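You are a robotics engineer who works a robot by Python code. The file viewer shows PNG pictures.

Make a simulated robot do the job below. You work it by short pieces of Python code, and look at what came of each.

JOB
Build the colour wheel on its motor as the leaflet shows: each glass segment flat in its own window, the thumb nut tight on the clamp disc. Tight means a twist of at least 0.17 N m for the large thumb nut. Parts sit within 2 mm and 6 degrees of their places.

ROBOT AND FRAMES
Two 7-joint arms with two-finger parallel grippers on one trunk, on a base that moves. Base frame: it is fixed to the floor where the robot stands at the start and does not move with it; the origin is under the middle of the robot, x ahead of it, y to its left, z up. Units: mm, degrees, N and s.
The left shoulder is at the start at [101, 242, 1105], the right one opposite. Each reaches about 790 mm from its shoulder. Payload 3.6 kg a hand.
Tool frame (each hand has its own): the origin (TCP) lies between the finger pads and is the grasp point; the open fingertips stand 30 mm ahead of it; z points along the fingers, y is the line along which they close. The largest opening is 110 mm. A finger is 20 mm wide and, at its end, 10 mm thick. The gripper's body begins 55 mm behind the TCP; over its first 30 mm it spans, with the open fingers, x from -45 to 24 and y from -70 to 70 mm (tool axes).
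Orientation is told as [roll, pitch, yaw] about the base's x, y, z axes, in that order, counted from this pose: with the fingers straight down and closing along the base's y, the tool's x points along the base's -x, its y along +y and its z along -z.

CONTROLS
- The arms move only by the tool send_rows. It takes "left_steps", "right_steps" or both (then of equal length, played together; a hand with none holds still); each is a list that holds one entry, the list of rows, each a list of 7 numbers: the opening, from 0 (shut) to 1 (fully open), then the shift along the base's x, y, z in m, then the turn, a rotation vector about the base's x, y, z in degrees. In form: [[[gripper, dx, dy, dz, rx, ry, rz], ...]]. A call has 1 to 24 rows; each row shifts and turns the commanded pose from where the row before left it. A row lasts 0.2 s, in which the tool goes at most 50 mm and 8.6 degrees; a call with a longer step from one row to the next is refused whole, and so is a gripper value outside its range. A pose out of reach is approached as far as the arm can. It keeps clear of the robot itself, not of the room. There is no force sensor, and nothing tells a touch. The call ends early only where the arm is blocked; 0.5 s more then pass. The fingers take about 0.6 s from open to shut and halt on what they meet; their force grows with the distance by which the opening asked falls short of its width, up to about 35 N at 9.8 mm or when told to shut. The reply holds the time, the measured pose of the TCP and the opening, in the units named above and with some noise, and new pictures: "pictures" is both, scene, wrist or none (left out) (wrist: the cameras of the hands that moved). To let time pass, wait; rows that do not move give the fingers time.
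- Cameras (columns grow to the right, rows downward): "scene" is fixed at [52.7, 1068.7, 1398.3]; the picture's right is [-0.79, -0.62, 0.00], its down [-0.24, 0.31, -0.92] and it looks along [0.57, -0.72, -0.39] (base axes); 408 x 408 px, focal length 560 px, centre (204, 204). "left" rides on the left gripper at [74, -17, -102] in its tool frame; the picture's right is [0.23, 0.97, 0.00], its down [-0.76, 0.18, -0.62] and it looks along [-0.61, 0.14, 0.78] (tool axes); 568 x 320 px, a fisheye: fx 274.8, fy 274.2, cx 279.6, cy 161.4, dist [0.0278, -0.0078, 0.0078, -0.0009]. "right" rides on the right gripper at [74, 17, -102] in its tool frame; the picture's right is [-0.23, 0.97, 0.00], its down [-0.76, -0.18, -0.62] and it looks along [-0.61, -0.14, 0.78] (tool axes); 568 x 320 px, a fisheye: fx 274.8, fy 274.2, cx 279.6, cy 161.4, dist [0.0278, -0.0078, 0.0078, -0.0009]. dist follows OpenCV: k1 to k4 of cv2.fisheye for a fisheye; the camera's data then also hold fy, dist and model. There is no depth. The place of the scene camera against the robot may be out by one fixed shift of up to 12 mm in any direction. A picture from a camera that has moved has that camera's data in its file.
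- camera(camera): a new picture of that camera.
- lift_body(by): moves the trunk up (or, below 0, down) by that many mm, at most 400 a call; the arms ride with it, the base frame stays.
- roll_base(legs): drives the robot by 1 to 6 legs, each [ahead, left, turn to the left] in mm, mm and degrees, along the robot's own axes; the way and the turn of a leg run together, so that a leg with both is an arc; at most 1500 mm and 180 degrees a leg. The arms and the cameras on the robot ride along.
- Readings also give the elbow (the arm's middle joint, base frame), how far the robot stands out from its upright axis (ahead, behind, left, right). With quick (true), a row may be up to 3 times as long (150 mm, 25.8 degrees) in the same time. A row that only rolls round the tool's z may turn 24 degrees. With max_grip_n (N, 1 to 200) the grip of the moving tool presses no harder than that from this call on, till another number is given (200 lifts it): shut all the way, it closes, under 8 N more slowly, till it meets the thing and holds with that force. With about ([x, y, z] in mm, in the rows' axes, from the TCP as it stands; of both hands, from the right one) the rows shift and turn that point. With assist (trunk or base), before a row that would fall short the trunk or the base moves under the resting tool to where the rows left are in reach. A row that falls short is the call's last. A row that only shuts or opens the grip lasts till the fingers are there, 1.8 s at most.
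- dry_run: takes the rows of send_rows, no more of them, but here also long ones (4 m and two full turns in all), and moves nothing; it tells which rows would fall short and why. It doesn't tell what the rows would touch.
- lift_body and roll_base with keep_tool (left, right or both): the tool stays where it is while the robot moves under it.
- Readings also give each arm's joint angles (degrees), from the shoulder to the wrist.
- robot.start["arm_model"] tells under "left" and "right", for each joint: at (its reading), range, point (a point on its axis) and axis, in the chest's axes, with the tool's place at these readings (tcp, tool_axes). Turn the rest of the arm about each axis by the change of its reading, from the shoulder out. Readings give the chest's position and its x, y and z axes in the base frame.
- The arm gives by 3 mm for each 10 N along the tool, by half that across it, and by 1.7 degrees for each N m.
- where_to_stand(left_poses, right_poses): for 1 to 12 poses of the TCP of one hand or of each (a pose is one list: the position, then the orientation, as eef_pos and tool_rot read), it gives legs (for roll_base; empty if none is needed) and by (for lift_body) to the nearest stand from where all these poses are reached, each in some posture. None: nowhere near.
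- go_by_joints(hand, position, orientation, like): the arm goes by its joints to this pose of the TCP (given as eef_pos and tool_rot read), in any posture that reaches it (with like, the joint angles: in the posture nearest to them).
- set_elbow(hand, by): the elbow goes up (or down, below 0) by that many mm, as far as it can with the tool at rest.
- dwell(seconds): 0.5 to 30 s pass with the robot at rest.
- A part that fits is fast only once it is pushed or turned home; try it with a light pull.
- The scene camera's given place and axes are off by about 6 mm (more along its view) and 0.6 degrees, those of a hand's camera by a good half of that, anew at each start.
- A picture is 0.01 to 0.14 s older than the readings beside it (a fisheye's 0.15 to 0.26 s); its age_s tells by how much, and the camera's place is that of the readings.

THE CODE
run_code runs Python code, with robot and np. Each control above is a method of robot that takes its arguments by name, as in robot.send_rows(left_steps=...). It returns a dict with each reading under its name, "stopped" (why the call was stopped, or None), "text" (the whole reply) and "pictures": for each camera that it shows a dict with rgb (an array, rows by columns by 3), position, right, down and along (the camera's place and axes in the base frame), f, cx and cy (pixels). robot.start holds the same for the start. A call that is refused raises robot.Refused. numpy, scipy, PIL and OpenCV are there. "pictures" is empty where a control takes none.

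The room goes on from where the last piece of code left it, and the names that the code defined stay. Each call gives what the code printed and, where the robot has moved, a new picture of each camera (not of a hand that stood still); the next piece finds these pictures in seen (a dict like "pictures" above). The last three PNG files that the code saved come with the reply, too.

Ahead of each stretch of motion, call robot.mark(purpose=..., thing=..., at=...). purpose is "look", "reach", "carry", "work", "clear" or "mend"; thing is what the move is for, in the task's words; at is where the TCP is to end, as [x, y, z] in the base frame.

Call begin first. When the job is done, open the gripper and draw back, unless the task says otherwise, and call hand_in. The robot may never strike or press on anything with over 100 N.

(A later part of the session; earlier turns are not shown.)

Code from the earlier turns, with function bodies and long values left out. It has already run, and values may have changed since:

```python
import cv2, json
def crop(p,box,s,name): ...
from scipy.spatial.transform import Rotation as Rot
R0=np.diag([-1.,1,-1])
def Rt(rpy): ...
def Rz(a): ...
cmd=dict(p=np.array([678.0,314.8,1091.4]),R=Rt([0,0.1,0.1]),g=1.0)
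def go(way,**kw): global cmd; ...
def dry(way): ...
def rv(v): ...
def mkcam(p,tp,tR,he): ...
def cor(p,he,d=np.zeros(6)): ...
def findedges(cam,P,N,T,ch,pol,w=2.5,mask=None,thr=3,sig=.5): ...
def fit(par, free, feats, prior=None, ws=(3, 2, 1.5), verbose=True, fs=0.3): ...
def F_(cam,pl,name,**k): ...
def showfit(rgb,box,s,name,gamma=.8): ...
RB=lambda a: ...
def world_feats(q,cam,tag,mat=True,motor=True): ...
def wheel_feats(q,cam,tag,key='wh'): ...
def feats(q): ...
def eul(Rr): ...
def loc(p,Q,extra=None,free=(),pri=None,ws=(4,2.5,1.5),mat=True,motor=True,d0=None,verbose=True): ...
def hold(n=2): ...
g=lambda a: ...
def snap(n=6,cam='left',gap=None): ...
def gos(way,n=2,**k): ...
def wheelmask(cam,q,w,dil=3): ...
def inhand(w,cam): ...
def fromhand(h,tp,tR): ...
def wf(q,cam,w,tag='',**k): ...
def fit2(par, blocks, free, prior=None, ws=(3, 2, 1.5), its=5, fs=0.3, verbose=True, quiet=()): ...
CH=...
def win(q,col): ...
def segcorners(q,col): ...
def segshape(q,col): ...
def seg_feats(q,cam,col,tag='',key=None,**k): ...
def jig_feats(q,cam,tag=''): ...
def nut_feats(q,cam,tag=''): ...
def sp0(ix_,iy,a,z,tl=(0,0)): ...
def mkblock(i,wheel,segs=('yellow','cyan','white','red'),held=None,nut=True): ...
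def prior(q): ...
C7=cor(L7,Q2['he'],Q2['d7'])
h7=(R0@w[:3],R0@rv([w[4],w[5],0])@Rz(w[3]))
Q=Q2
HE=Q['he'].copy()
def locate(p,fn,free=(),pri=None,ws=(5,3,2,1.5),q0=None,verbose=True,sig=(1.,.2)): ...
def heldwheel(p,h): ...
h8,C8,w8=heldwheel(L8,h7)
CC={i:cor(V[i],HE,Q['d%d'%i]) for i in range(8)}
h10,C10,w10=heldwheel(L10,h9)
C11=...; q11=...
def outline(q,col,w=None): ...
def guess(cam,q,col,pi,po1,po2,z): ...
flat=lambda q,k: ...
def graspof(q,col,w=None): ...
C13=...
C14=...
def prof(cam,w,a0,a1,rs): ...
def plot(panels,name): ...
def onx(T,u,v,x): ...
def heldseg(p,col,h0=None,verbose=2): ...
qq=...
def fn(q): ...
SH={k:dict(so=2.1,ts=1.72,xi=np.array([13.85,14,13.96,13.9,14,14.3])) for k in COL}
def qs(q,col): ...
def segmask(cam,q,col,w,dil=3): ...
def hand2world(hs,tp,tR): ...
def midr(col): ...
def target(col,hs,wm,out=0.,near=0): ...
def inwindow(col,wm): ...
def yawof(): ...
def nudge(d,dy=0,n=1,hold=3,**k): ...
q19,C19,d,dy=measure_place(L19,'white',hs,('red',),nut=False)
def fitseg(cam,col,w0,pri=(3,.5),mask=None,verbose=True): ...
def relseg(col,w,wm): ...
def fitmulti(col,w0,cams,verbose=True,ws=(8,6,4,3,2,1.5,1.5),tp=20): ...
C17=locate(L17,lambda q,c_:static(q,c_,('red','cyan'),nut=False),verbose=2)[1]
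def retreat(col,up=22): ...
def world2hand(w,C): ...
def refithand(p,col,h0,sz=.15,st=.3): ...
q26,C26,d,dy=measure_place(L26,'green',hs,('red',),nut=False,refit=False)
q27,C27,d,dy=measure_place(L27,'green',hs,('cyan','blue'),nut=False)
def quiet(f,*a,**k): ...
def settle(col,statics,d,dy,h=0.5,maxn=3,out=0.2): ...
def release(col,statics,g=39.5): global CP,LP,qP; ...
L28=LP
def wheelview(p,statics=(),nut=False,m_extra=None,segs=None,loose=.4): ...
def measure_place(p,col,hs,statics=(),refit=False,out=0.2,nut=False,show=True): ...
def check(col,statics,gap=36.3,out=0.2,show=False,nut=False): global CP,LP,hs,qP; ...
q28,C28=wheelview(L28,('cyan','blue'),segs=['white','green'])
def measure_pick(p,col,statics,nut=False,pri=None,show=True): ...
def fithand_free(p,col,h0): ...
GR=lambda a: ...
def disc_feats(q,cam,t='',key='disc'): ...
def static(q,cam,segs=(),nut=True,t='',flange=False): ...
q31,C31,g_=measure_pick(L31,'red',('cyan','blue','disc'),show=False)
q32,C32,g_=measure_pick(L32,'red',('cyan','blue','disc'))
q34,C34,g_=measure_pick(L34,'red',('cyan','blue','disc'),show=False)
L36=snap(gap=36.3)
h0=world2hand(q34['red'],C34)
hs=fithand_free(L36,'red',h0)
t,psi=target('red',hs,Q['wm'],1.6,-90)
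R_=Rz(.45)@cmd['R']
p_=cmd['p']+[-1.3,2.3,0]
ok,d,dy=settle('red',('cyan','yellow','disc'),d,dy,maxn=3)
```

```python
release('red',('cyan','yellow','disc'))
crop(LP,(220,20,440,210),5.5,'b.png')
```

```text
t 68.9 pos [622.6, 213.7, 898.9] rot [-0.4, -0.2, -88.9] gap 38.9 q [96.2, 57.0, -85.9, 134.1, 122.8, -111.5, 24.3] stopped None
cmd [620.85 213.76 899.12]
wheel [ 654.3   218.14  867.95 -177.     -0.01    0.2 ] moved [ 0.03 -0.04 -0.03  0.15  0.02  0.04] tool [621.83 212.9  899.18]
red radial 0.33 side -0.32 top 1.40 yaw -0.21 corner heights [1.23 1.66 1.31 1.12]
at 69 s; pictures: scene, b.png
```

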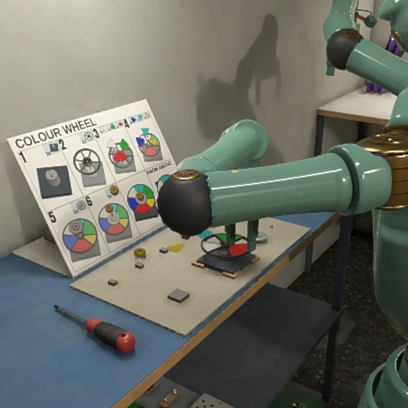

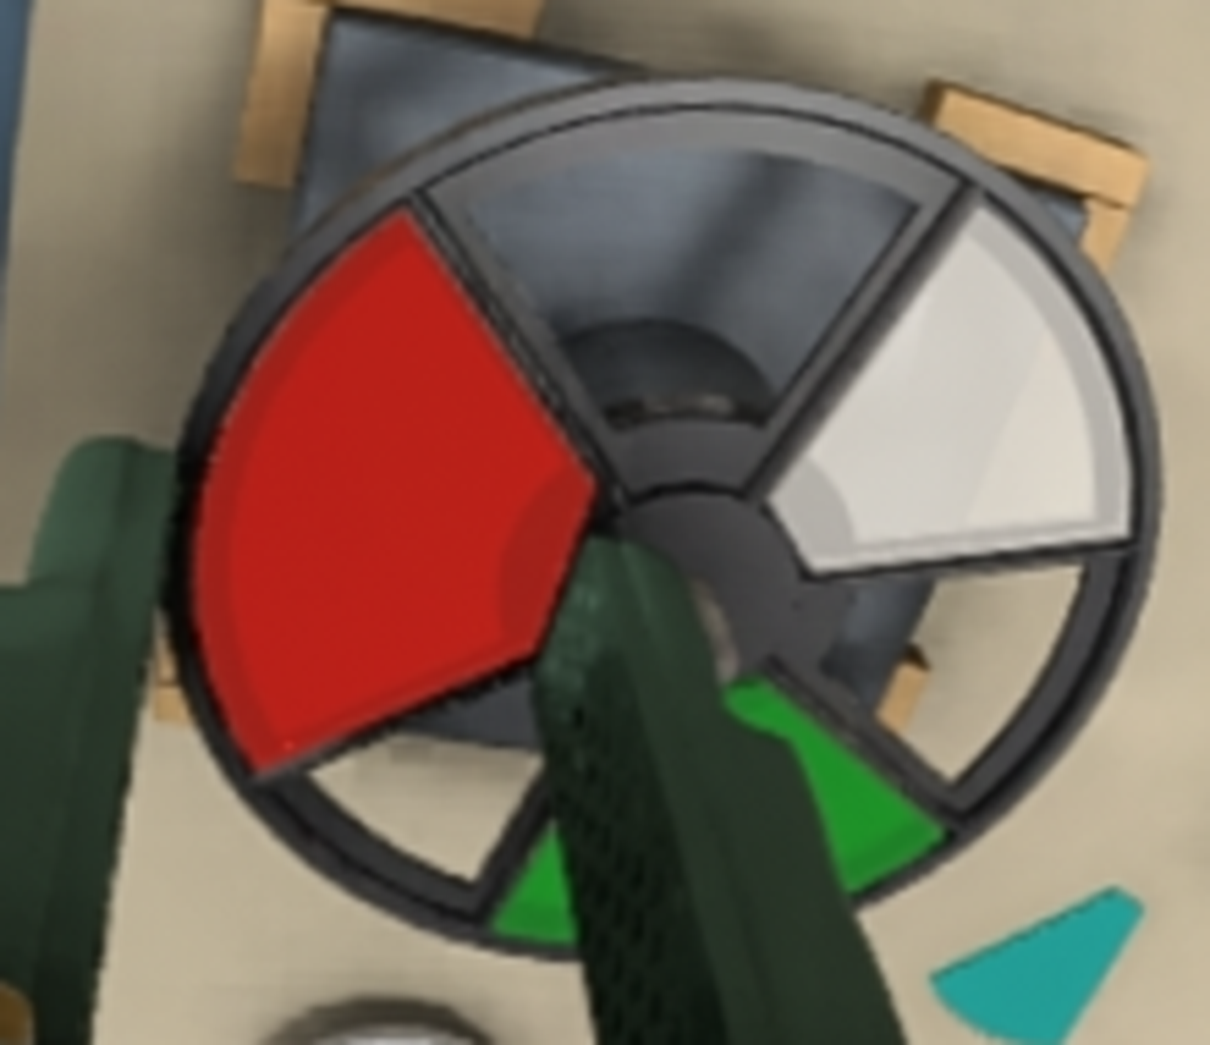

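```python
PLACED=['white','green','red']
for k in('blue','cyan','yellow'):
    Q[k+'_old']=Q[k].copy()
SHold={k:dict(v) for k,v in SH.items()}
def bluegrasp(w,up=0.):
    al=win(Q,'blue')[1]/2;M=rv([w[4],w[5],0])@Rz(w[3]);Ms=M@Rz(-al)
    K=segcorners(qs(Q,'blue'),'blue')[0]@Rz(al).T
    mid=np.array([K[2,0],(K[2,1]+K[0,1])/2,27.7+up]);return w[:3]+Ms@mid,Ms@Rz(180)@R0,K[2,1]-K[0,1]
pb,Rb,wd=bluegrasp(Q['blue']);ph=bluegrasp(Q['blue'],14)[0];print(pb,eul(Rb),wd,ph)
a=np.radians(Q['wm'][3]+win(Q,'red')[0]);u=np.array([np.cos(a),np.sin(a),0])
from scipy.spatial.transform import Slerp
def slerp(A,B,t): return Slerp([0,1],Rot.from_matrix([A,B]))(t).as_matrix()
way=[([690,120,928],slerp(cmd['R'],Rb,.45),50),(bluegrasp(Q['blue'],45)[0],Rb,None),(ph,Rb,None,3)]
dry([(cmd['p']+1.5*u+[0,0,22],cmd['R'],None)]+way+[(pb,Rb,None),([760,60,920],Rt([0,0,-20]),None),([650,240,920],-102.5,None),([650,240,898],-102.5,None)])
r=go([(cmd['p']+1.5*u+[0,0,22],cmd['R'],None,2)])
robot.mark(purpose="reach",thing="blue glass segment",at=pb.round(1).tolist())
r=gos(way,n=3)
L37=snap(gap=50)
crop(L37,(0,0,568,320),2.4,'a.png')
```

```text
[783.9139402   20.39988469 861.84422626] [ -0.78532159 -19.85016253   1.09138536] 40.87127854196808 [779.15773277  20.50119528 875.01116315]
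every row is in reach
t 69.8 pos [619.9, 212.8, 922.1] rot [-0.3, -0.1, -88.9] gap 39.0 q [98.5, 57.0, -83.7, 134.7, 128.2, -114.5, 26.6] stopped None
cmd [619.35 213.74 921.12]
t 73.6 pos [779.1, 19.3, 874.3] rot [-1.1, -19.8, 1.2] gap 50.1 q [100.3, 16.1, -96.2, 97.3, 95.9, -96.3, 114.6] stopped None
cmd [779.16  20.5  875.01]
at 74 s; pictures: scene, left, a.png
```

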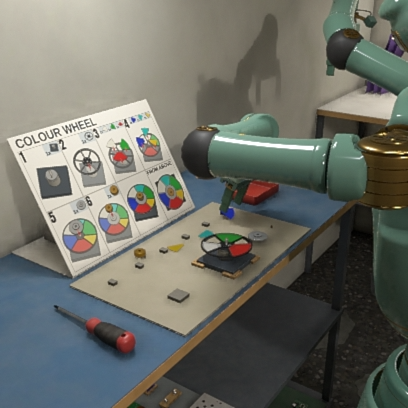

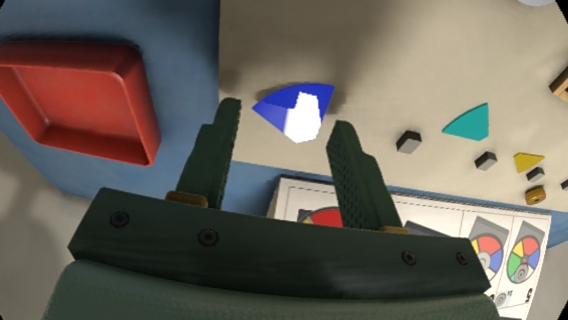

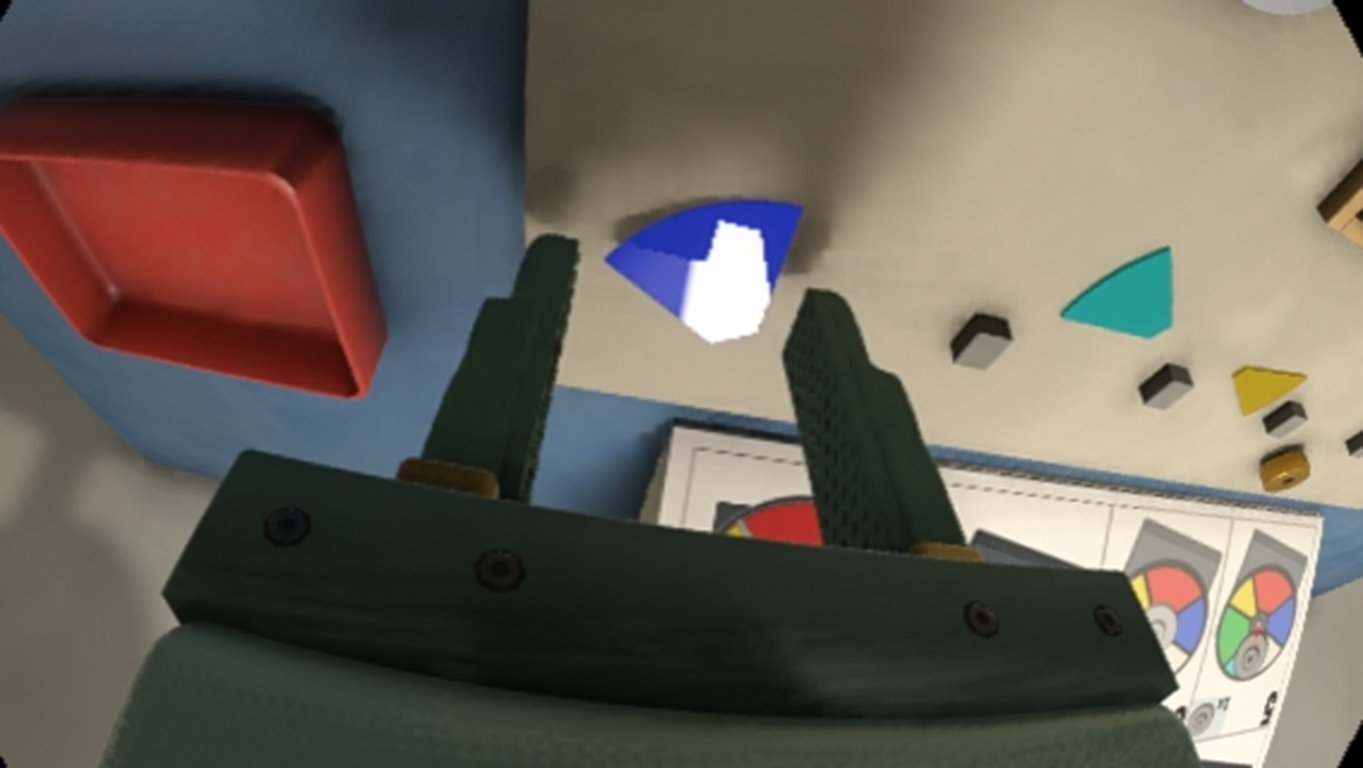

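```python
CH['blue']=lambda a:a[...,2]-0.35*a[...,0]
def locate_static(p,statics,nut=False,verbose=True):
    return locate(p,lambda q,c_:static(q,c_,statics,nut=nut),ws=(8,6,4,2.5,1.5,1.5),verbose=verbose)
q37,C37=locate_static(L37,('cyan','yellow'),nut=True)
cams={'37':C37,'13':C13,'14':C14,'17':C17,'26':C26,'27':C27,'28':C28,'31':C31,'32':C32,'1':CC[1]}
q=qs(Q,'blue');q['d']=q37['d'];x0=q['xi'].copy()
def fn(q):
    c_=cor(L37,HE,q['d']);o=static(Q,c_,('cyan','yellow'),nut=True)+seg_feats(q,c_,'blue','37')
    for k,c_ in cams.items():
        if k!='37':o+=seg_feats(q,c_,'blue',k)
    return o
qb=fit2(q,[(fn,None)],['d','blue','so','xi'],lambda q:[q['d'][:3]/1.,q['d'][3:]/.2,(q['xi']-x0)/1],ws=(4,3,2,1.5,1.5))
showfit(L37['rgb'],(230,60,360,160),9,'a.png')
SH['blue']=dict(SH['blue'],so=float(qb['so']),xi=qb['xi']);Q['blue']=qb['blue'].copy();C37=cor(L37,HE,qb['d'])
w=Q['blue'];M=rv([w[4],w[5],0])@Rz(w[3]);print((segcorners(qs(Q,'blue'),'blue')[0]@M.T+w[:3]).round(1))
pb,Rb,wd=bluegrasp(Q['blue']);print(pb,eul(Rb),wd,'tool',C37['tp'],eul(C37['tR']),'rel',C37['tR'].T@(pb-C37['tp']))
```

```text
mat 42 0.02/0.12 | jF 5 0.19/0.12 | jN 3 -1.04/0.01 | nut 17 -0.12/0.36 | nh 13 -0.18/0.10 | cya 65 -0.04/0.13 | yel 65 -0.02/0.07
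  d [ 0.49 -0.22 -1.29  0.16 -0.24  0.01] +- [0.12 0.06 0.08 0.02 0.05 0.03]
tool [779.06  19.3  873.39] [ -0.83 -20.01   1.21] cmd [779.16  20.5  875.01] [ -0.79 -19.85   1.09]
mat 42 0.04/0.14 | jF 5 0.18/0.11 | jN 3 -0.96/0.01 | nut 17 -0.14/0.38 | nh 13 -0.19/0.12 | cya 65 -0.03/0.11 | yel 65 -0.03/0.04 | 37blu 56 -0.06/0.24 | 13blu 55 -0.35/0.36 | 14blu 42 -0.17/0.31 | 17blu 50 0.01/0.27 | 26blu 63 0.33/0.13 | 27blu 60 0.01/0.13 | 28blu 59 0.03/0.17 | 31blu 41 0.04/0.32 | 32blu 37 0.19/0.28 | 1blu 64 0.82/0.42
  d [ 0.51 -0.31 -1.33  0.18 -0.18  0.01] +- [0.11 0.05 0.08 0.02 0.05 0.03]
  blue [ 817.31   42.77  842.62 -147.37    4.27  -15.45] +- [0.07 0.09 0.1  0.13 0.15 0.16]
  so 1.87 +- [0.04]
  xi [13.85 14.   13.96 13.9  14.6  14.3 ] +- [1.   1.   1.   1.   0.07 1.  ]
[[802.1  40.6 838.2]
 [769.4  39.9 829.1]
 [794.7  -0.7 833. ]
 [809.   29.5 839.3]]
[786.5681999   17.82698006 861.01799224] [  3.90314366 -15.56155654   1.1695487 ] 41.217317958698054 tool [779.08053224  19.21377933 873.34107387] [ -0.80168175 -19.9517806    1.20044651] rel [-2.80440896 -1.34553988 14.14819893]
at 74 s; pictures: a.png
```

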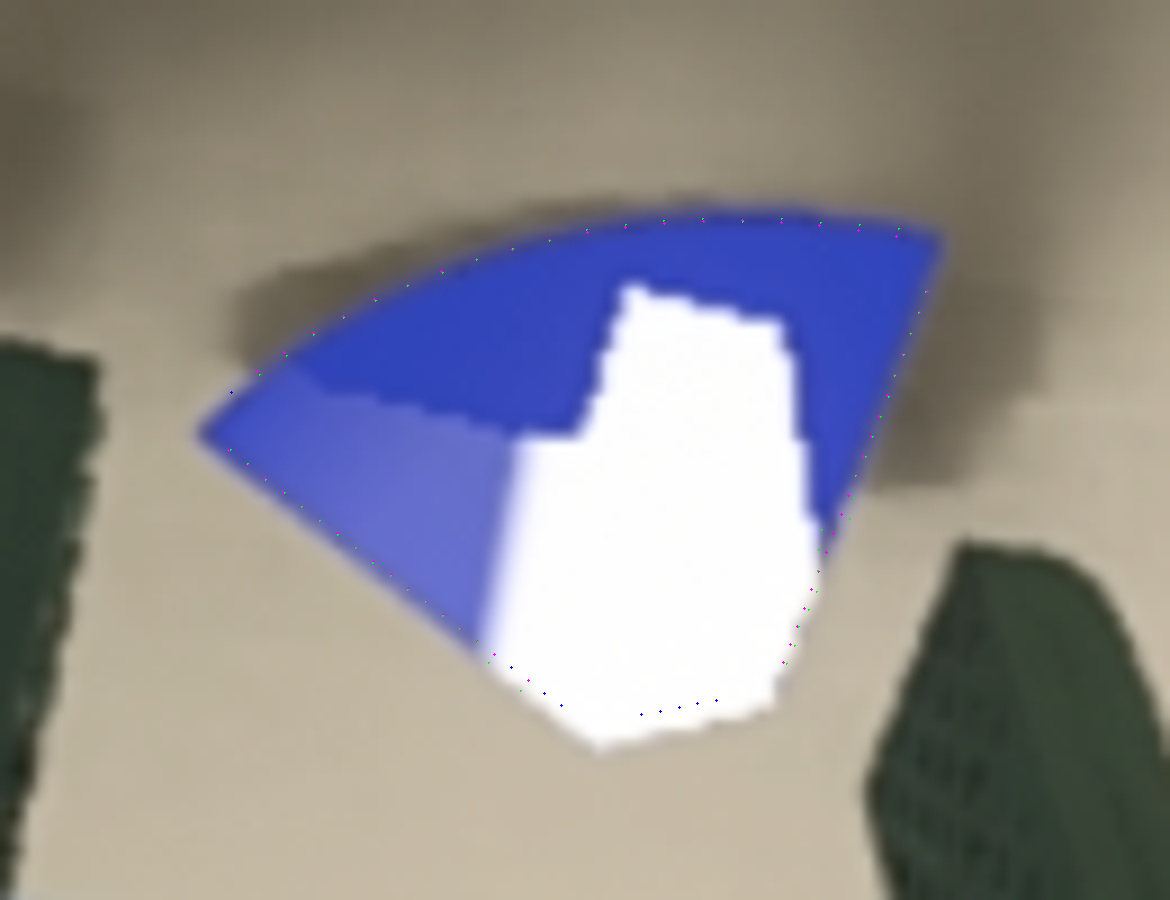

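```python
CH['blue']=lambda a:a[...,2]-(a[...,0]+a[...,1])/2
def glare(p,thr=225,dil=3): return cv2.dilate((p['rgb'].min(-1)>thr).astype(np.uint8),np.ones((2*dil+1,2*dil+1),np.uint8))>0
SH['blue']=dict(SHold['blue']);Q['blue']=Q['blue_old'].copy()
q=qs(Q,'blue');q['d']=q37['d'];x0=q['xi'].copy();gm=L37['mask']|glare(L37)
def fn(q):
    c_=cor(L37,HE,q['d']);o=static(Q,c_,('cyan','yellow'),nut=True)+seg_feats(q,dict(c_,mask=gm),'blue','37')
    for k,c_ in cams.items():
        if k!='37':o+=seg_feats(q,c_,'blue',k)
    return o
def k1z(q):
    w=q['blue'];M=rv([w[4],w[5],0])@Rz(w[3]);return (M@(segcorners(q,'blue')[0][1]-[0,0,1.72])+w[:3])[2]-825.86
for phys in(0,1):
    qb=fit2(q,[(fn,None)],['d','blue','so','xi'],lambda q:[q['d'][:3]/1.,q['d'][3:]/.2,(q['xi']-x0)/1,phys*k1z(q)/.1,phys*(q['blue'][4]+.063*q['blue'][5])/.2],ws=(4,3,2,1.5,1.5))
    w=qb['blue'];M=rv([w[4],w[5],0])@Rz(w[3]);print((segcorners(qb,'blue')[0]@M.T+w[:3]).round(1),k1z(qb))
showfit(L37['rgb'],(230,60,360,160),9,'a.png')
SH['blue']=dict(SH['blue'],so=float(qb['so']),xi=qb['xi']);Q['blue']=qb['blue'].copy();C37=cor(L37,HE,qb['d'])
pb,Rb,wd=bluegrasp(Q['blue']);print(pb,eul(Rb),wd,'tool',C37['tp'],eul(C37['tR']),'rel',C37['tR'].T@(pb-C37['tp']))
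```

```text
mat 43 -0.01/0.11 | jF 5 0.24/0.12 | jN 3 -1.02/0.01 | nut 17 -0.11/0.37 | nh 13 -0.17/0.13 | cya 65 -0.04/0.14 | yel 65 -0.02/0.08 | 37blu 46 0.07/0.08 | 13blu 56 -0.10/0.15 | 14blu 45 -0.20/0.21 | 17blu 53 -0.05/0.08 | 26blu 65 0.02/0.26 | 27blu 65 0.04/0.15 | 28blu 65 0.01/0.14 | 31blu 43 0.02/0.15 | 32blu 39 0.02/0.12 | 1blu 65 0.01/0.08
  d [ 0.41 -0.3  -1.16  0.13 -0.25 -0.  ] +- [0.1  0.05 0.08 0.02 0.05 0.03]
  blue [ 816.63   42.61  844.08 -148.05    1.34  -19.47] +- [0.06 0.07 0.09 0.1  0.13 0.15]
  so 1.62 +- [0.03]
  xi [13.85 14.   13.96 13.9  13.64 14.3 ] +- [1.   1.   1.   1.   0.05 1.  ]
[[802.6  40.8 839.1]
 [769.7  40.3 827.4]
 [794.   -0.9 835. ]
 [808.9  30.1 841. ]] -0.06845376631395084
mat 43 -0.00/0.11 | jF 5 0.23/0.12 | jN 3 -1.02/0.01 | nut 17 -0.11/0.37 | nh 13 -0.17/0.13 | cya 65 -0.03/0.15 | yel 65 -0.02/0.08 | 37blu 46 0.07/0.08 | 13blu 56 -0.09/0.15 | 14blu 45 -0.20/0.21 | 17blu 53 -0.04/0.08 | 26blu 65 0.02/0.25 | 27blu 65 0.04/0.15 | 28blu 65 0.01/0.14 | 31blu 43 0.00/0.17 | 32blu 39 0.01/0.12 | 1blu 65 0.01/0.07
  d [ 0.42 -0.3  -1.16  0.13 -0.25  0.  ] +- [0.1  0.05 0.08 0.02 0.05 0.03]
  blue [ 816.64   42.61  844.06 -148.06    1.32  -19.43] +- [0.06 0.07 0.09 0.1  0.11 0.14]
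  so 1.63 +- [0.03]
  xi [13.85 14.   13.96 13.9  13.64 14.3 ] +- [1.   1.   1.   1.   0.05 1.  ]
[[802.6  40.8 839.1]
 [769.7  40.3 827.4]
 [794.   -0.9 835. ]
 [808.9  30.1 841. ]] -0.05359557110602964
[784.35731112  19.23310109 861.49330955] [  1.01139396 -19.44887384   0.8370457 ] 41.582691435063424 tool [778.98853861  19.22576695 873.51115382] [ -0.85195126 -20.01731214   1.21267995] rel [-0.92969998  0.08893728 13.12936027]
at 74 s; pictures: a.png
```

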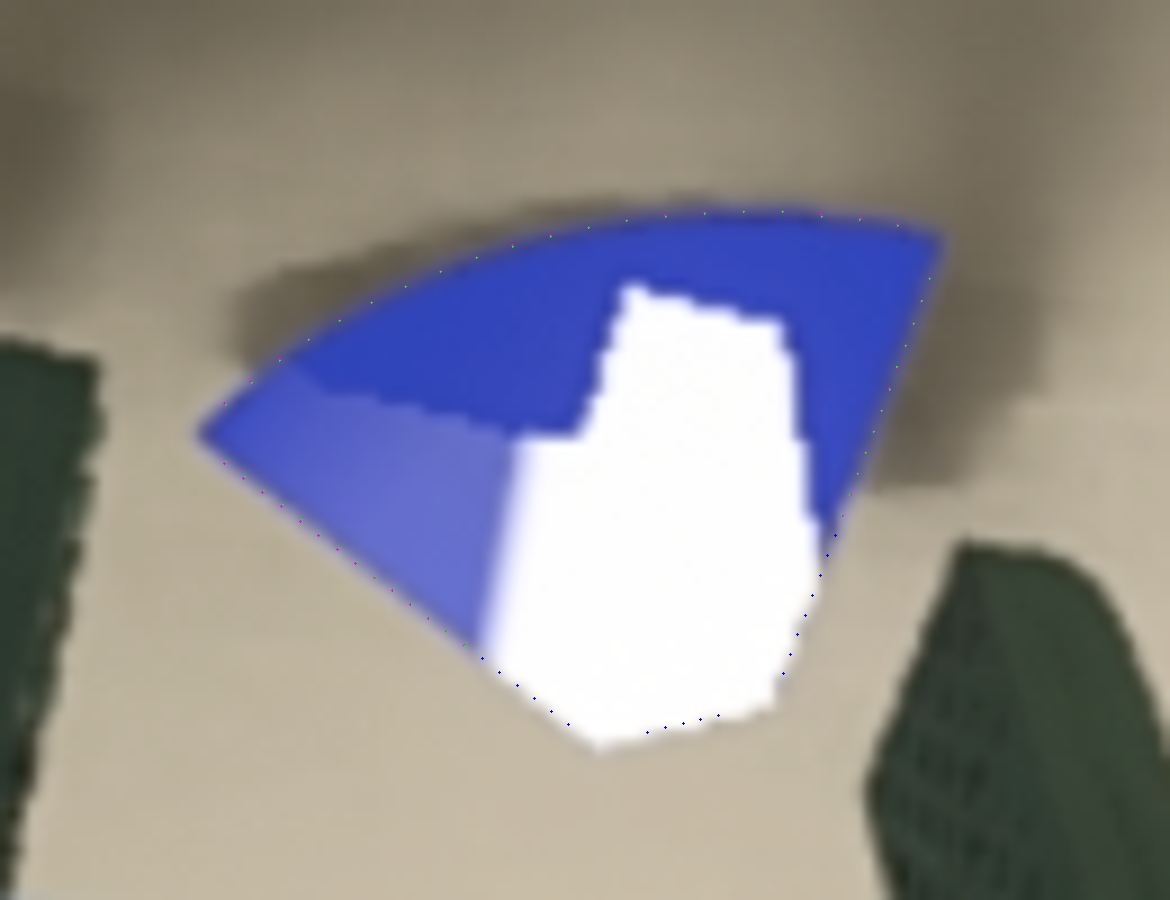

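```python
def moveto(C,p,Rr,n=3,hold=3):
    return gos([(cmd['p']+p-C['tp'],Rr@C['tR'].T@cmd['R'],None,n)],n=hold)
r=moveto(C37,pb,Rb)
L38=snap(gap=50);gm=L38['mask']|glare(L38)
q38,C38=locate(L38,lambda q,c_:static(q,c_,('cyan','yellow'),nut=True)+seg_feats(qs(q,'blue'),dict(c_,mask=gm),'blue'),ws=(6,4,2.5,1.5,1.5))
print('rel',C38['tR'].T@(pb-C38['tp']),'hand',world2hand(Q['blue'],C38))
showfit(L38['rgb'],(200,60,370,180),7,'a.png')
```

```text
t 74.9 pos [783.7, 20.6, 862.3] rot [1.1, -19.4, 0.6] gap 50.1 q [99.4, 14.7, -97.2, 94.4, 95.6, -96.7, 113.3] stopped None
cmd [784.53  20.51 862.99]
mat 43 -0.00/0.10 | nut 17 -0.15/0.56 | nh 13 -0.13/0.16 | cya 65 -0.10/0.14 | yel 65 -0.03/0.11 | blu 47 0.05/0.08
  d [ 0.84 -0.48 -1.58  0.13 -0.22 -0.01] +- [0.09 0.03 0.07 0.02 0.05 0.03]
tool [784.95  20.73 861.66] [  1.15 -19.66   0.55] cmd [784.53  20.51 862.99] [  1.07 -19.28   0.72]
rel [ 0.62681099 -1.48901842 -0.0808904 ] hand [  24.12419245   21.0224287   -27.72885945 -148.80638204   -0.04543519    0.21227299]
at 75 s; pictures: scene, left, a.png
```

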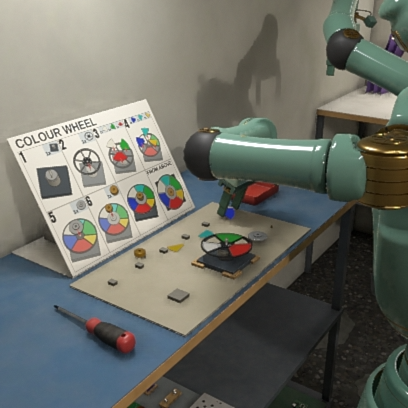

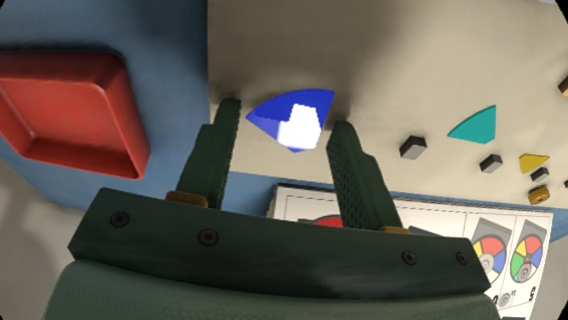

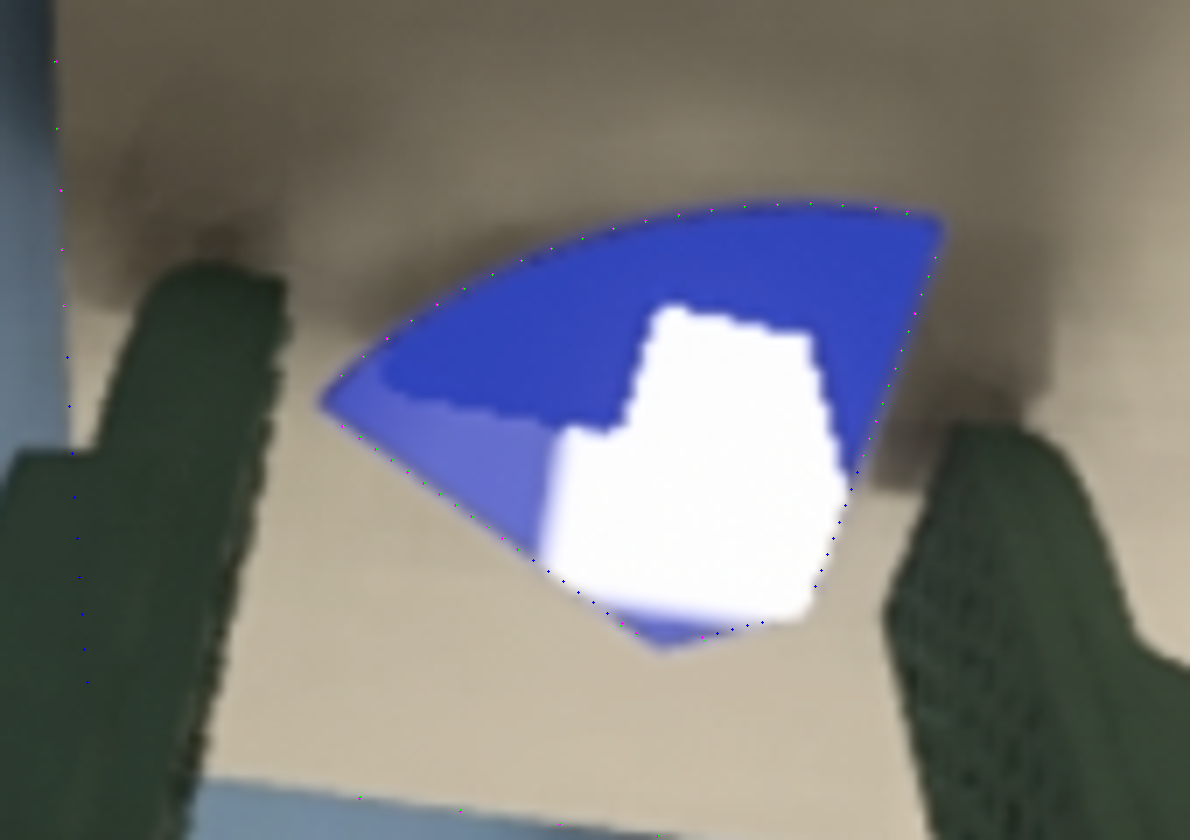

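```python
p_=cmd['p']+[0,-1.1,0]
r=go([(p_,cmd['R'],None,2),(p_,cmd['R'],0.)],max_grip_n=7)
L39=snap(gap=41.3);gm=L39['mask']|glare(L39)
q39,C39=locate_static(L39,('cyan','yellow'),nut=True,verbose=2)
h0=world2hand(Q['blue'],C39);print(h0)
def refithand(p,col,h0,sz=.15,st=.3,tilt0=None,z0=None):
    c_=mkcam(p,np.zeros(3),R0,HE);c_['mask']=glare(p) if col!='white' else None;q=qs(Q,col);q['_s']=h0.copy()
    t0=h0[4:] if tilt0 is None else tilt0;z0=h0[2] if z0 is None else z0
    q=fit2(q,[(lambda q:seg_feats(q,c_,col,key='_s'),None)],['_s'],lambda q:[(q['_s'][4:]-t0)/st,(q['_s'][2]-z0)/sz],ws=(5,3,2,1.5,1.5))
    return q['_s']
hs=refithand(L39,'blue',h0)
showfit(L39['rgb'],(200,60,370,180),7,'a.png')
```

```text
t 76.4 pos [784.4, 18.9, 863.9] rot [1.0, -19.2, 0.6] gap 41.2 q [99.5, 14.4, -97.1, 94.1, 96.0, -96.8, 113.3] stopped None
cmd [784.53  19.41 862.99]
  d [-0.2  -0.33 -1.87  0.1  -0.26 -0.05] +- [0.12 0.05 0.08 0.02 0.05 0.04]
tool [784.88  19.07 861.59] [  1.19 -19.53   0.56] cmd [784.53  19.41 862.99] [  1.07 -19.28   0.72]
[  24.29020228   22.66080403  -27.68849044 -148.81328053   -0.08844055    0.08829501]
blu 56 0.05/0.07
  _s [  24.1    22.35  -27.8  -149.04    0.03   -0.15] +- [0.11 0.11 0.12 0.19 0.26 0.25]
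at 76 s; pictures: scene, left, a.png
```

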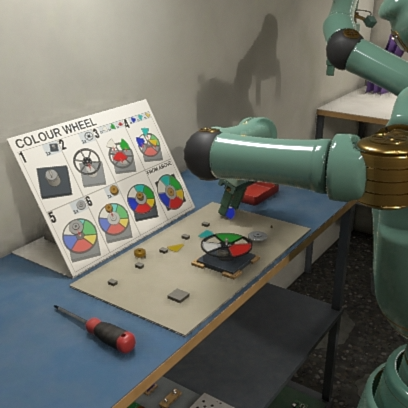

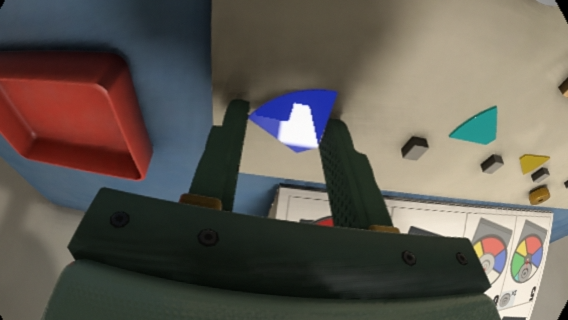

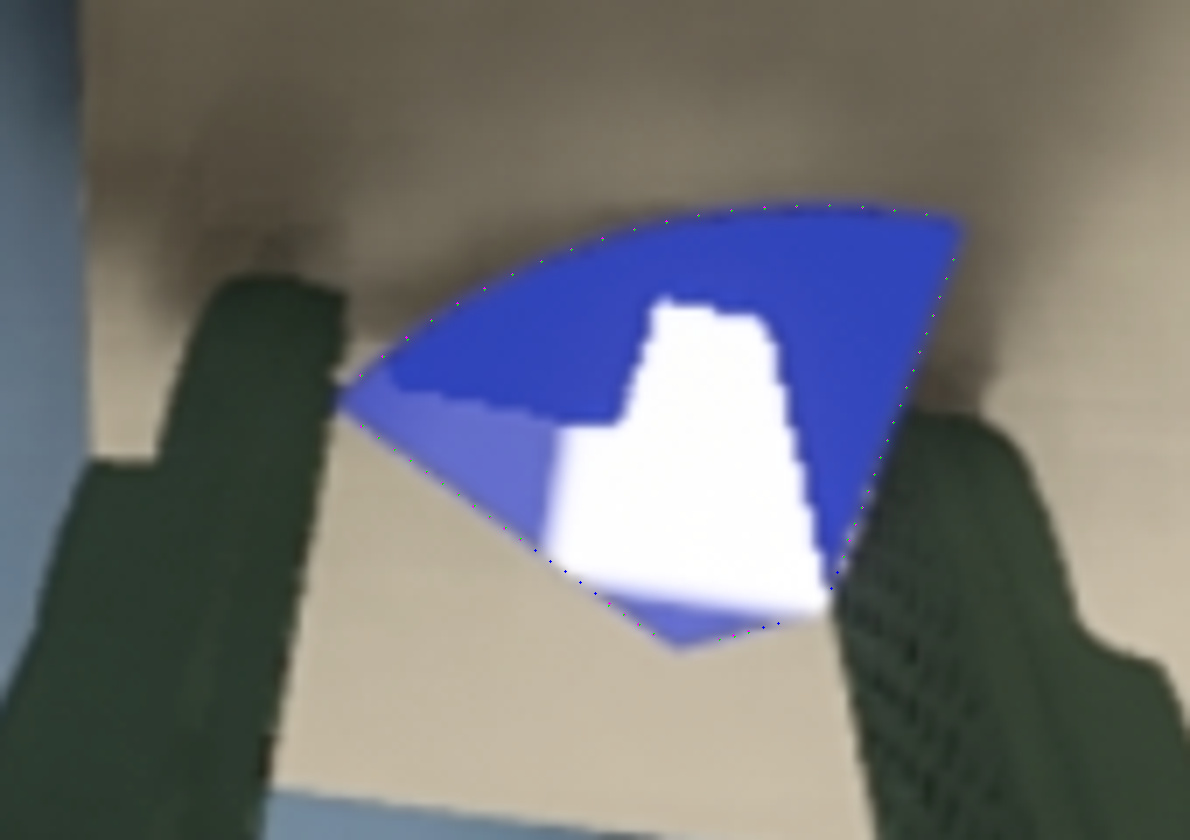

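```python
HS0=hs.copy()
def check(col,statics,gap=36.3,out=0.2,show=False,nut=False):
    global hs,LP,qP,CP
    LP=snap(gap=gap);hs,t1=quiet(refithand,LP,col,hs,.05,.15,HS0[4:],HS0[2]);print('hand',hs.round(2),t1.split('\n')[0])
    qP,CP,d,dy=measure_place(LP,col,hs,statics,nut=nut,out=out,show=show);Q['wm']=qP['wm'].copy()
    return d,dy
t,psi=target('blue',hs,Q['wm'],0,-102);print(t,psi)
robot.mark(purpose="carry",thing="blue glass segment",at=[*t.round(1),898])
n_=-cmd['R'][:,2];Rf=Rt([0,0,psi])
r=gos([(cmd['p']+10*n_,cmd['R'],None,2),([755,60,915],slerp(cmd['R'],Rf,.25),None),([670,215,928],slerp(cmd['R'],Rf,.85),None),([*t,922],Rf,None),([*t,903.5],Rf,None,3)],n=3,max_grip_n=10)
d,dy=check('blue',('cyan','yellow'),gap=41,out=0,show=True,nut=True)
```

```text
[637.8750827  246.08336281] -102.55927315006988
t 81.3 pos [637.6, 245.3, 902.3] rot [-0.2, -0.2, -102.5] gap 41.2 q [94.1, 61.8, -82.6, 130.9, 124.0, -113.0, 3.4] stopped None
cmd [637.88 246.08 903.5 ]
hand [  24.11   22.41  -27.8  -148.84    0.12   -0.22] blu 65 0.01/0.12
Ro 63 0.08/0.20 | Ri 24 0.11/0.14 | sp 20 0.06/0.08 | mk 14 0.02/0.31 | mat 32 0.09/0.09 | jF 16 -0.19/0.24 | jN 18 -0.07/0.23 | nut 21 -0.08/0.19 | nh 16 -0.20/0.09 | cya 47 -0.05/0.06 | yel 65 0.03/0.07
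  d [-1.59 -0.3   0.14 -0.    0.2  -0.13] +- [0.08 0.08 0.1  0.03 0.04 0.02]
  wm [ 654.31  218.11  868.04 -176.42    0.06    0.  ] +- [0.08 0.08 0.08 0.13 0.08 0.09]
tool [638.39 244.32 902.58] [  -0.53   -0.15 -102.61] cmd [637.88 246.08 903.5 ] [   0.      0.   -102.56]
segment: radial -1.78 side 0.09 yaw -0.44 bottom above wheel 4.84 tips above wheel 4.84 tilt [-0.27  0.49]
to go [-0.49  1.71 -4.84] dyaw 0.44
at 81 s; pictures: scene, left, a.png
```

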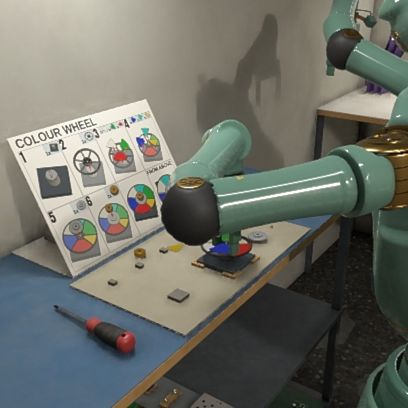

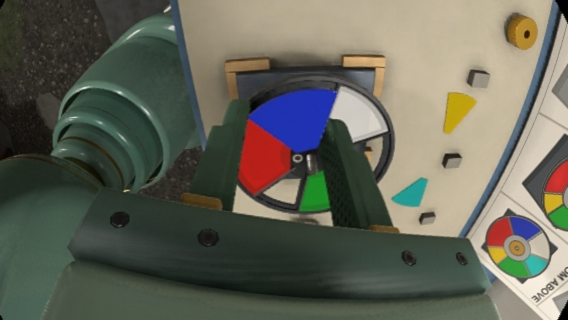

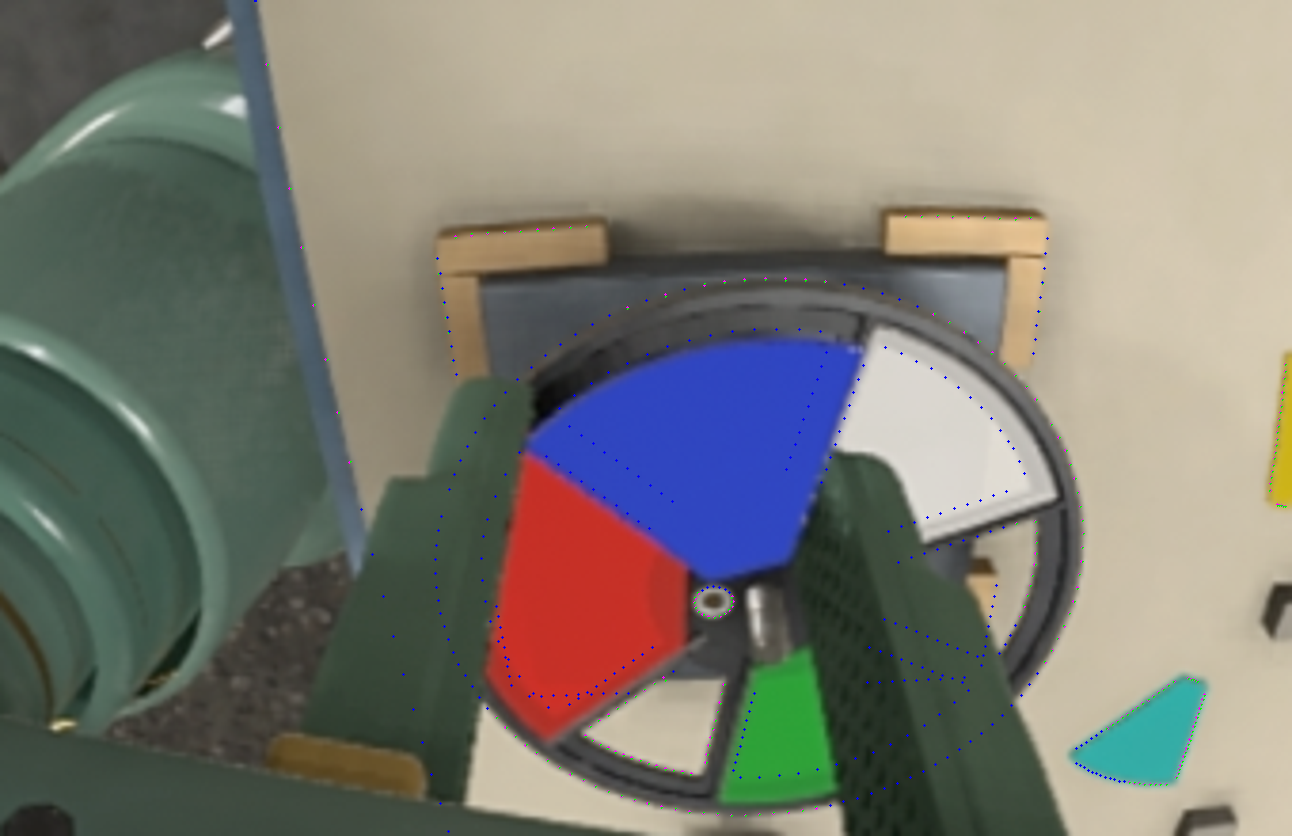

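```python
L40,C40=LP,CP
wv={'3':(CC[3],Q['wh']),'4':(CC[4],Q['wh']),'7':(C7,fromhand(h7,C7['tp'],C7['tR'])),'8':(C8,w8),'10':(C10,w10),'11':(C11,q11['wh']),'2':(CC[2],Q['wh'])}
m19=C19['mask']|segmask(C19,Q,'white',hand2world(qq['_s'],C19['tp'],C19['tR']))
wv['19']=(dict(C19,mask=m19),q19['wm'])
q=dict(Q)
for k,(c_,w) in wv.items():q['w'+k]=w.copy()
bl=[((lambda q,k=k,c_=c_:wheel_feats(q,c_,k,key='w'+k)),['w'+k,'spk','hs','pm']) for k,(c_,w) in wv.items()]
s0=Q['spk'].copy()
qw=fit2(q,bl,['spk','hs','pm']+['w'+k for k in wv],lambda q:[(q['spk'].mean()-s0.mean())/.01]+[(q['w'+k][4:]-w[4:])/.2 for k,(c_,w) in wv.items()],ws=(2,1.5,1.5),quiet=['w'+k for k in wv])
print(s0.round(2),np.diff(np.r_[qw['spk'],qw['spk'][0]+360]).round(2))
```

```text
3Ro 98 -0.02/0.12 | 3Ri 60 -0.05/0.18 | 3sp 77 -0.03/0.16 | 3mk 20 -0.07/0.13 | 4Ro 97 -0.00/0.11 | 4Ri 59 0.04/0.18 | 4sp 77 0.01/0.15 | 4mk 15 0.03/0.14 | 7Ro 76 0.03/0.11 | 7Ri 42 0.07/0.13 | 7sp 57 0.04/0.16 | 7mk 20 0.07/0.09 | 8Ro 73 0.02/0.11 | 8Ri 41 0.09/0.11 | 8sp 57 0.07/0.15 | 8mk 20 0.06/0.11 | 10Ro 73 0.02/0.09 | 10Ri 40 0.09/0.12 | 10sp 53 0.09/0.15 | 10mk 20 0.06/0.14 | 11Ro 75 -0.01/0.16 | 11Ri 60 -0.03/0.22 | 11sp 96 0.03/0.32 | 11mk 20 0.10/0.06 | 2Ro 92 -0.05/0.15 | 2Ri 51 -0.15/0.21 | 2sp 100 -0.00/0.26 | 2mk 20 -0.09/0.20 | 19Ro 52 0.02/0.22 | 19Ri 55 0.00/0.13 | 19sp 52 -0.04/0.16
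  spk [ 40.03  79.96 152.01 200.01 254.32 315.94] +- [0.08 0.07 0.05 0.05 0.05 0.06]
  hs 2.71 +- [0.01]
  pm [ 8.32 -0.04] +- [0.03 0.04]
[ 39.57  79.52 152.24 200.13 254.47 316.33] [39.93 72.05 48.   54.31 61.63 84.09]
at 81 s; pictures: none, as the robot has not moved
```

```python
Q['spk']=np.array([40,80,152,200,254,316.])
Q['wm'][3]=-177.0
for p,st_,sg in((L28,('cyan','blue'),['white','green']),):
    quiet(lambda:0);qq_,C_=wheelview(p,st_,segs=sg)
d,dy=check('blue',('cyan','yellow'),gap=41,out=0,nut=True)
def settle(col,statics,d,dy,h=0.6,maxn=3,out=0.2,gap=36.3,nut=False,hmax=1.2):
    for i in range(maxn+1):
        a=np.radians(Q['wm'][3]+win(Q,col)[0]);er=d[0]*np.cos(a)+d[1]*np.sin(a);es=-d[0]*np.sin(a)+d[1]*np.cos(a)
        if -.35<er<.35+out/2 and abs(es)<.35 and abs(dy)<.6 and -hmax<d[2]<0.2:print('READY');return True,d,dy
        if i==maxn:break
        dz=d[2]+h;dz=dz if (dz<-.4 or d[2]>-.1) else 0
        g=.75 if np.hypot(d[0],d[1])>.8 else 1.0
        nudge([d[0]*g,d[1]*g,dz*.9],dy*.8 if abs(dy)>.2 else 0,n=2 if abs(dz)>3 else 1,hold=3 if np.abs(d).max()>1.5 else 2)
        d,dy=check(col,statics,out=out,gap=gap,nut=nut)
    print('NOT READY');return False,d,dy
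ok,d,dy=settle('blue',('cyan','yellow'),d,dy,out=0,gap=41,nut=True,maxn=2)
crop(LP,(200,60,410,220),6,'b.png')
```

```text
Ro 81 0.00/0.20 | Ri 33 0.13/0.13 | sp 37 -0.01/0.23 | mat 59 0.09/0.15 | jF 7 0.04/0.07 | jN 9 0.26/0.08 | cya 65 -0.17/0.08 | blu 65 0.04/0.08
  d [-0.41 -2.33 -0.31  0.08  0.31 -0.03] +- [0.08 0.07 0.07 0.03 0.04 0.02]
  wm [ 654.68  217.8   868.08 -177.15    0.15    0.13] +- [0.07 0.08 0.08 0.06 0.07 0.09]
tool [670.01 187.79 899.18] [  -0.27   -0.39 -151.25] cmd [670.23 188.93 898.56] [   0.      0.   -151.08]
hand [  24.11   22.39  -27.81 -148.86    0.14   -0.23] blu 65 0.06/0.15
Ro 62 0.07/0.17 | Ri 24 0.11/0.14 | sp 17 0.06/0.06 | mk 13 0.04/0.27 | mat 32 0.10/0.10 | jF 16 -0.17/0.23 | jN 18 -0.07/0.22 | nut 21 -0.09/0.17 | nh 16 -0.20/0.09 | cya 47 -0.03/0.05 | yel 65 0.04/0.07
  d [-1.58 -0.31  0.09 -0.01  0.19 -0.12] +- [0.08 0.08 0.1  0.03 0.04 0.02]
  wm [ 654.31  218.12  868.04 -176.79    0.08    0.  ] +- [0.08 0.08 0.08 0.14 0.08 0.09]
tool [638.4  244.3  902.54] [  -0.52   -0.16 -102.61] cmd [637.88 246.08 903.5 ] [   0.      0.   -102.56]
segment: radial -1.80 side 0.49 yaw 0.33 bottom above wheel 4.78 tips above wheel 4.80 tilt [-0.3   0.45]
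to go [-0.1   1.86 -4.8 ] dyaw -0.33
t 82.4 pos [638.5, 246.9, 900.6] rot [-0.2, -0.2, -102.5] gap 41.2 q [93.6, 61.9, -82.5, 130.6, 123.4, -112.7, 2.8] stopped None
cmd [637.8  247.48 899.72]
hand [  24.18   22.33  -27.77 -148.79    0.04   -0.18] blu 65 -0.10/0.11
Ro 50 0.03/0.21 | Ri 22 0.13/0.18 | sp 16 0.05/0.11 | mk 20 -0.02/0.15 | mat 32 0.14/0.09 | jF 16 -0.03/0.30 | jN 18 -0.06/0.18 | nut 21 -0.11/0.17 | nh 16 -0.13/0.14 | cya 43 -0.05/0.10 | yel 65 0.04/0.09
  d [ 0.4  -2.08 -0.44 -0.13  0.17 -0.06] +- [0.08 0.08 0.1  0.03 0.04 0.02]
  wm [ 654.28  218.17  868.06 -176.73    0.03   -0.02] +- [0.08 0.08 0.08 0.12 0.09 0.09]
tool [639.47 245.78 899.82] [  -0.56   -0.15 -102.56] cmd [637.8  247.48 899.72] [   0.      0.   -102.82]
segment: radial -0.81 side -0.90 yaw 0.38 bottom above wheel 2.13 tips above wheel 2.06 tilt [-0.22  0.57]
to go [-1.11  0.48 -2.06] dyaw -0.38
t 83.5 pos [638.7, 247.0, 897.9] rot [-0.5, -0.2, -103.0] gap 41.2 q [93.2, 62.1, -82.5, 131.0, 122.9, -112.5, 2.3] stopped None
cmd [636.97 247.84 898.41]
hand [  24.24   22.35  -27.75 -148.9    -0.04   -0.12] blu 65 -0.19/0.10
Ro 49 0.05/0.20 | Ri 23 0.11/0.12 | sp 15 0.09/0.24 | mk 20 -0.02/0.11 | mat 32 0.08/0.06 | jF 16 0.04/0.30 | jN 18 -0.05/0.12 | nut 21 -0.06/0.11 | nh 16 -0.13/0.15 | cya 47 -0.02/0.10 | yel 65 0.04/0.06
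  d [ 0.52 -0.52  1.04  0.04  0.24 -0.08] +- [0.08 0.07 0.09 0.03 0.04 0.02]
  wm [ 654.25  218.13  868.08 -176.76    0.04   -0.02] +- [0.08 0.08 0.08 0.13 0.09 0.09]
tool [638.57 245.87 898.3 ] [  -0.56   -0.14 -103.06] cmd [636.97 247.84 898.41] [   0.      0.   -103.13]
segment: radial -0.52 side -0.13 yaw -0.20 bottom above wheel 0.67 tips above wheel 0.52 tilt [-0.12  0.65]
to go [-0.29  0.45 -0.52] dyaw 0.20
NOT READY
at 84 s; pictures: scene, left, b.png
```

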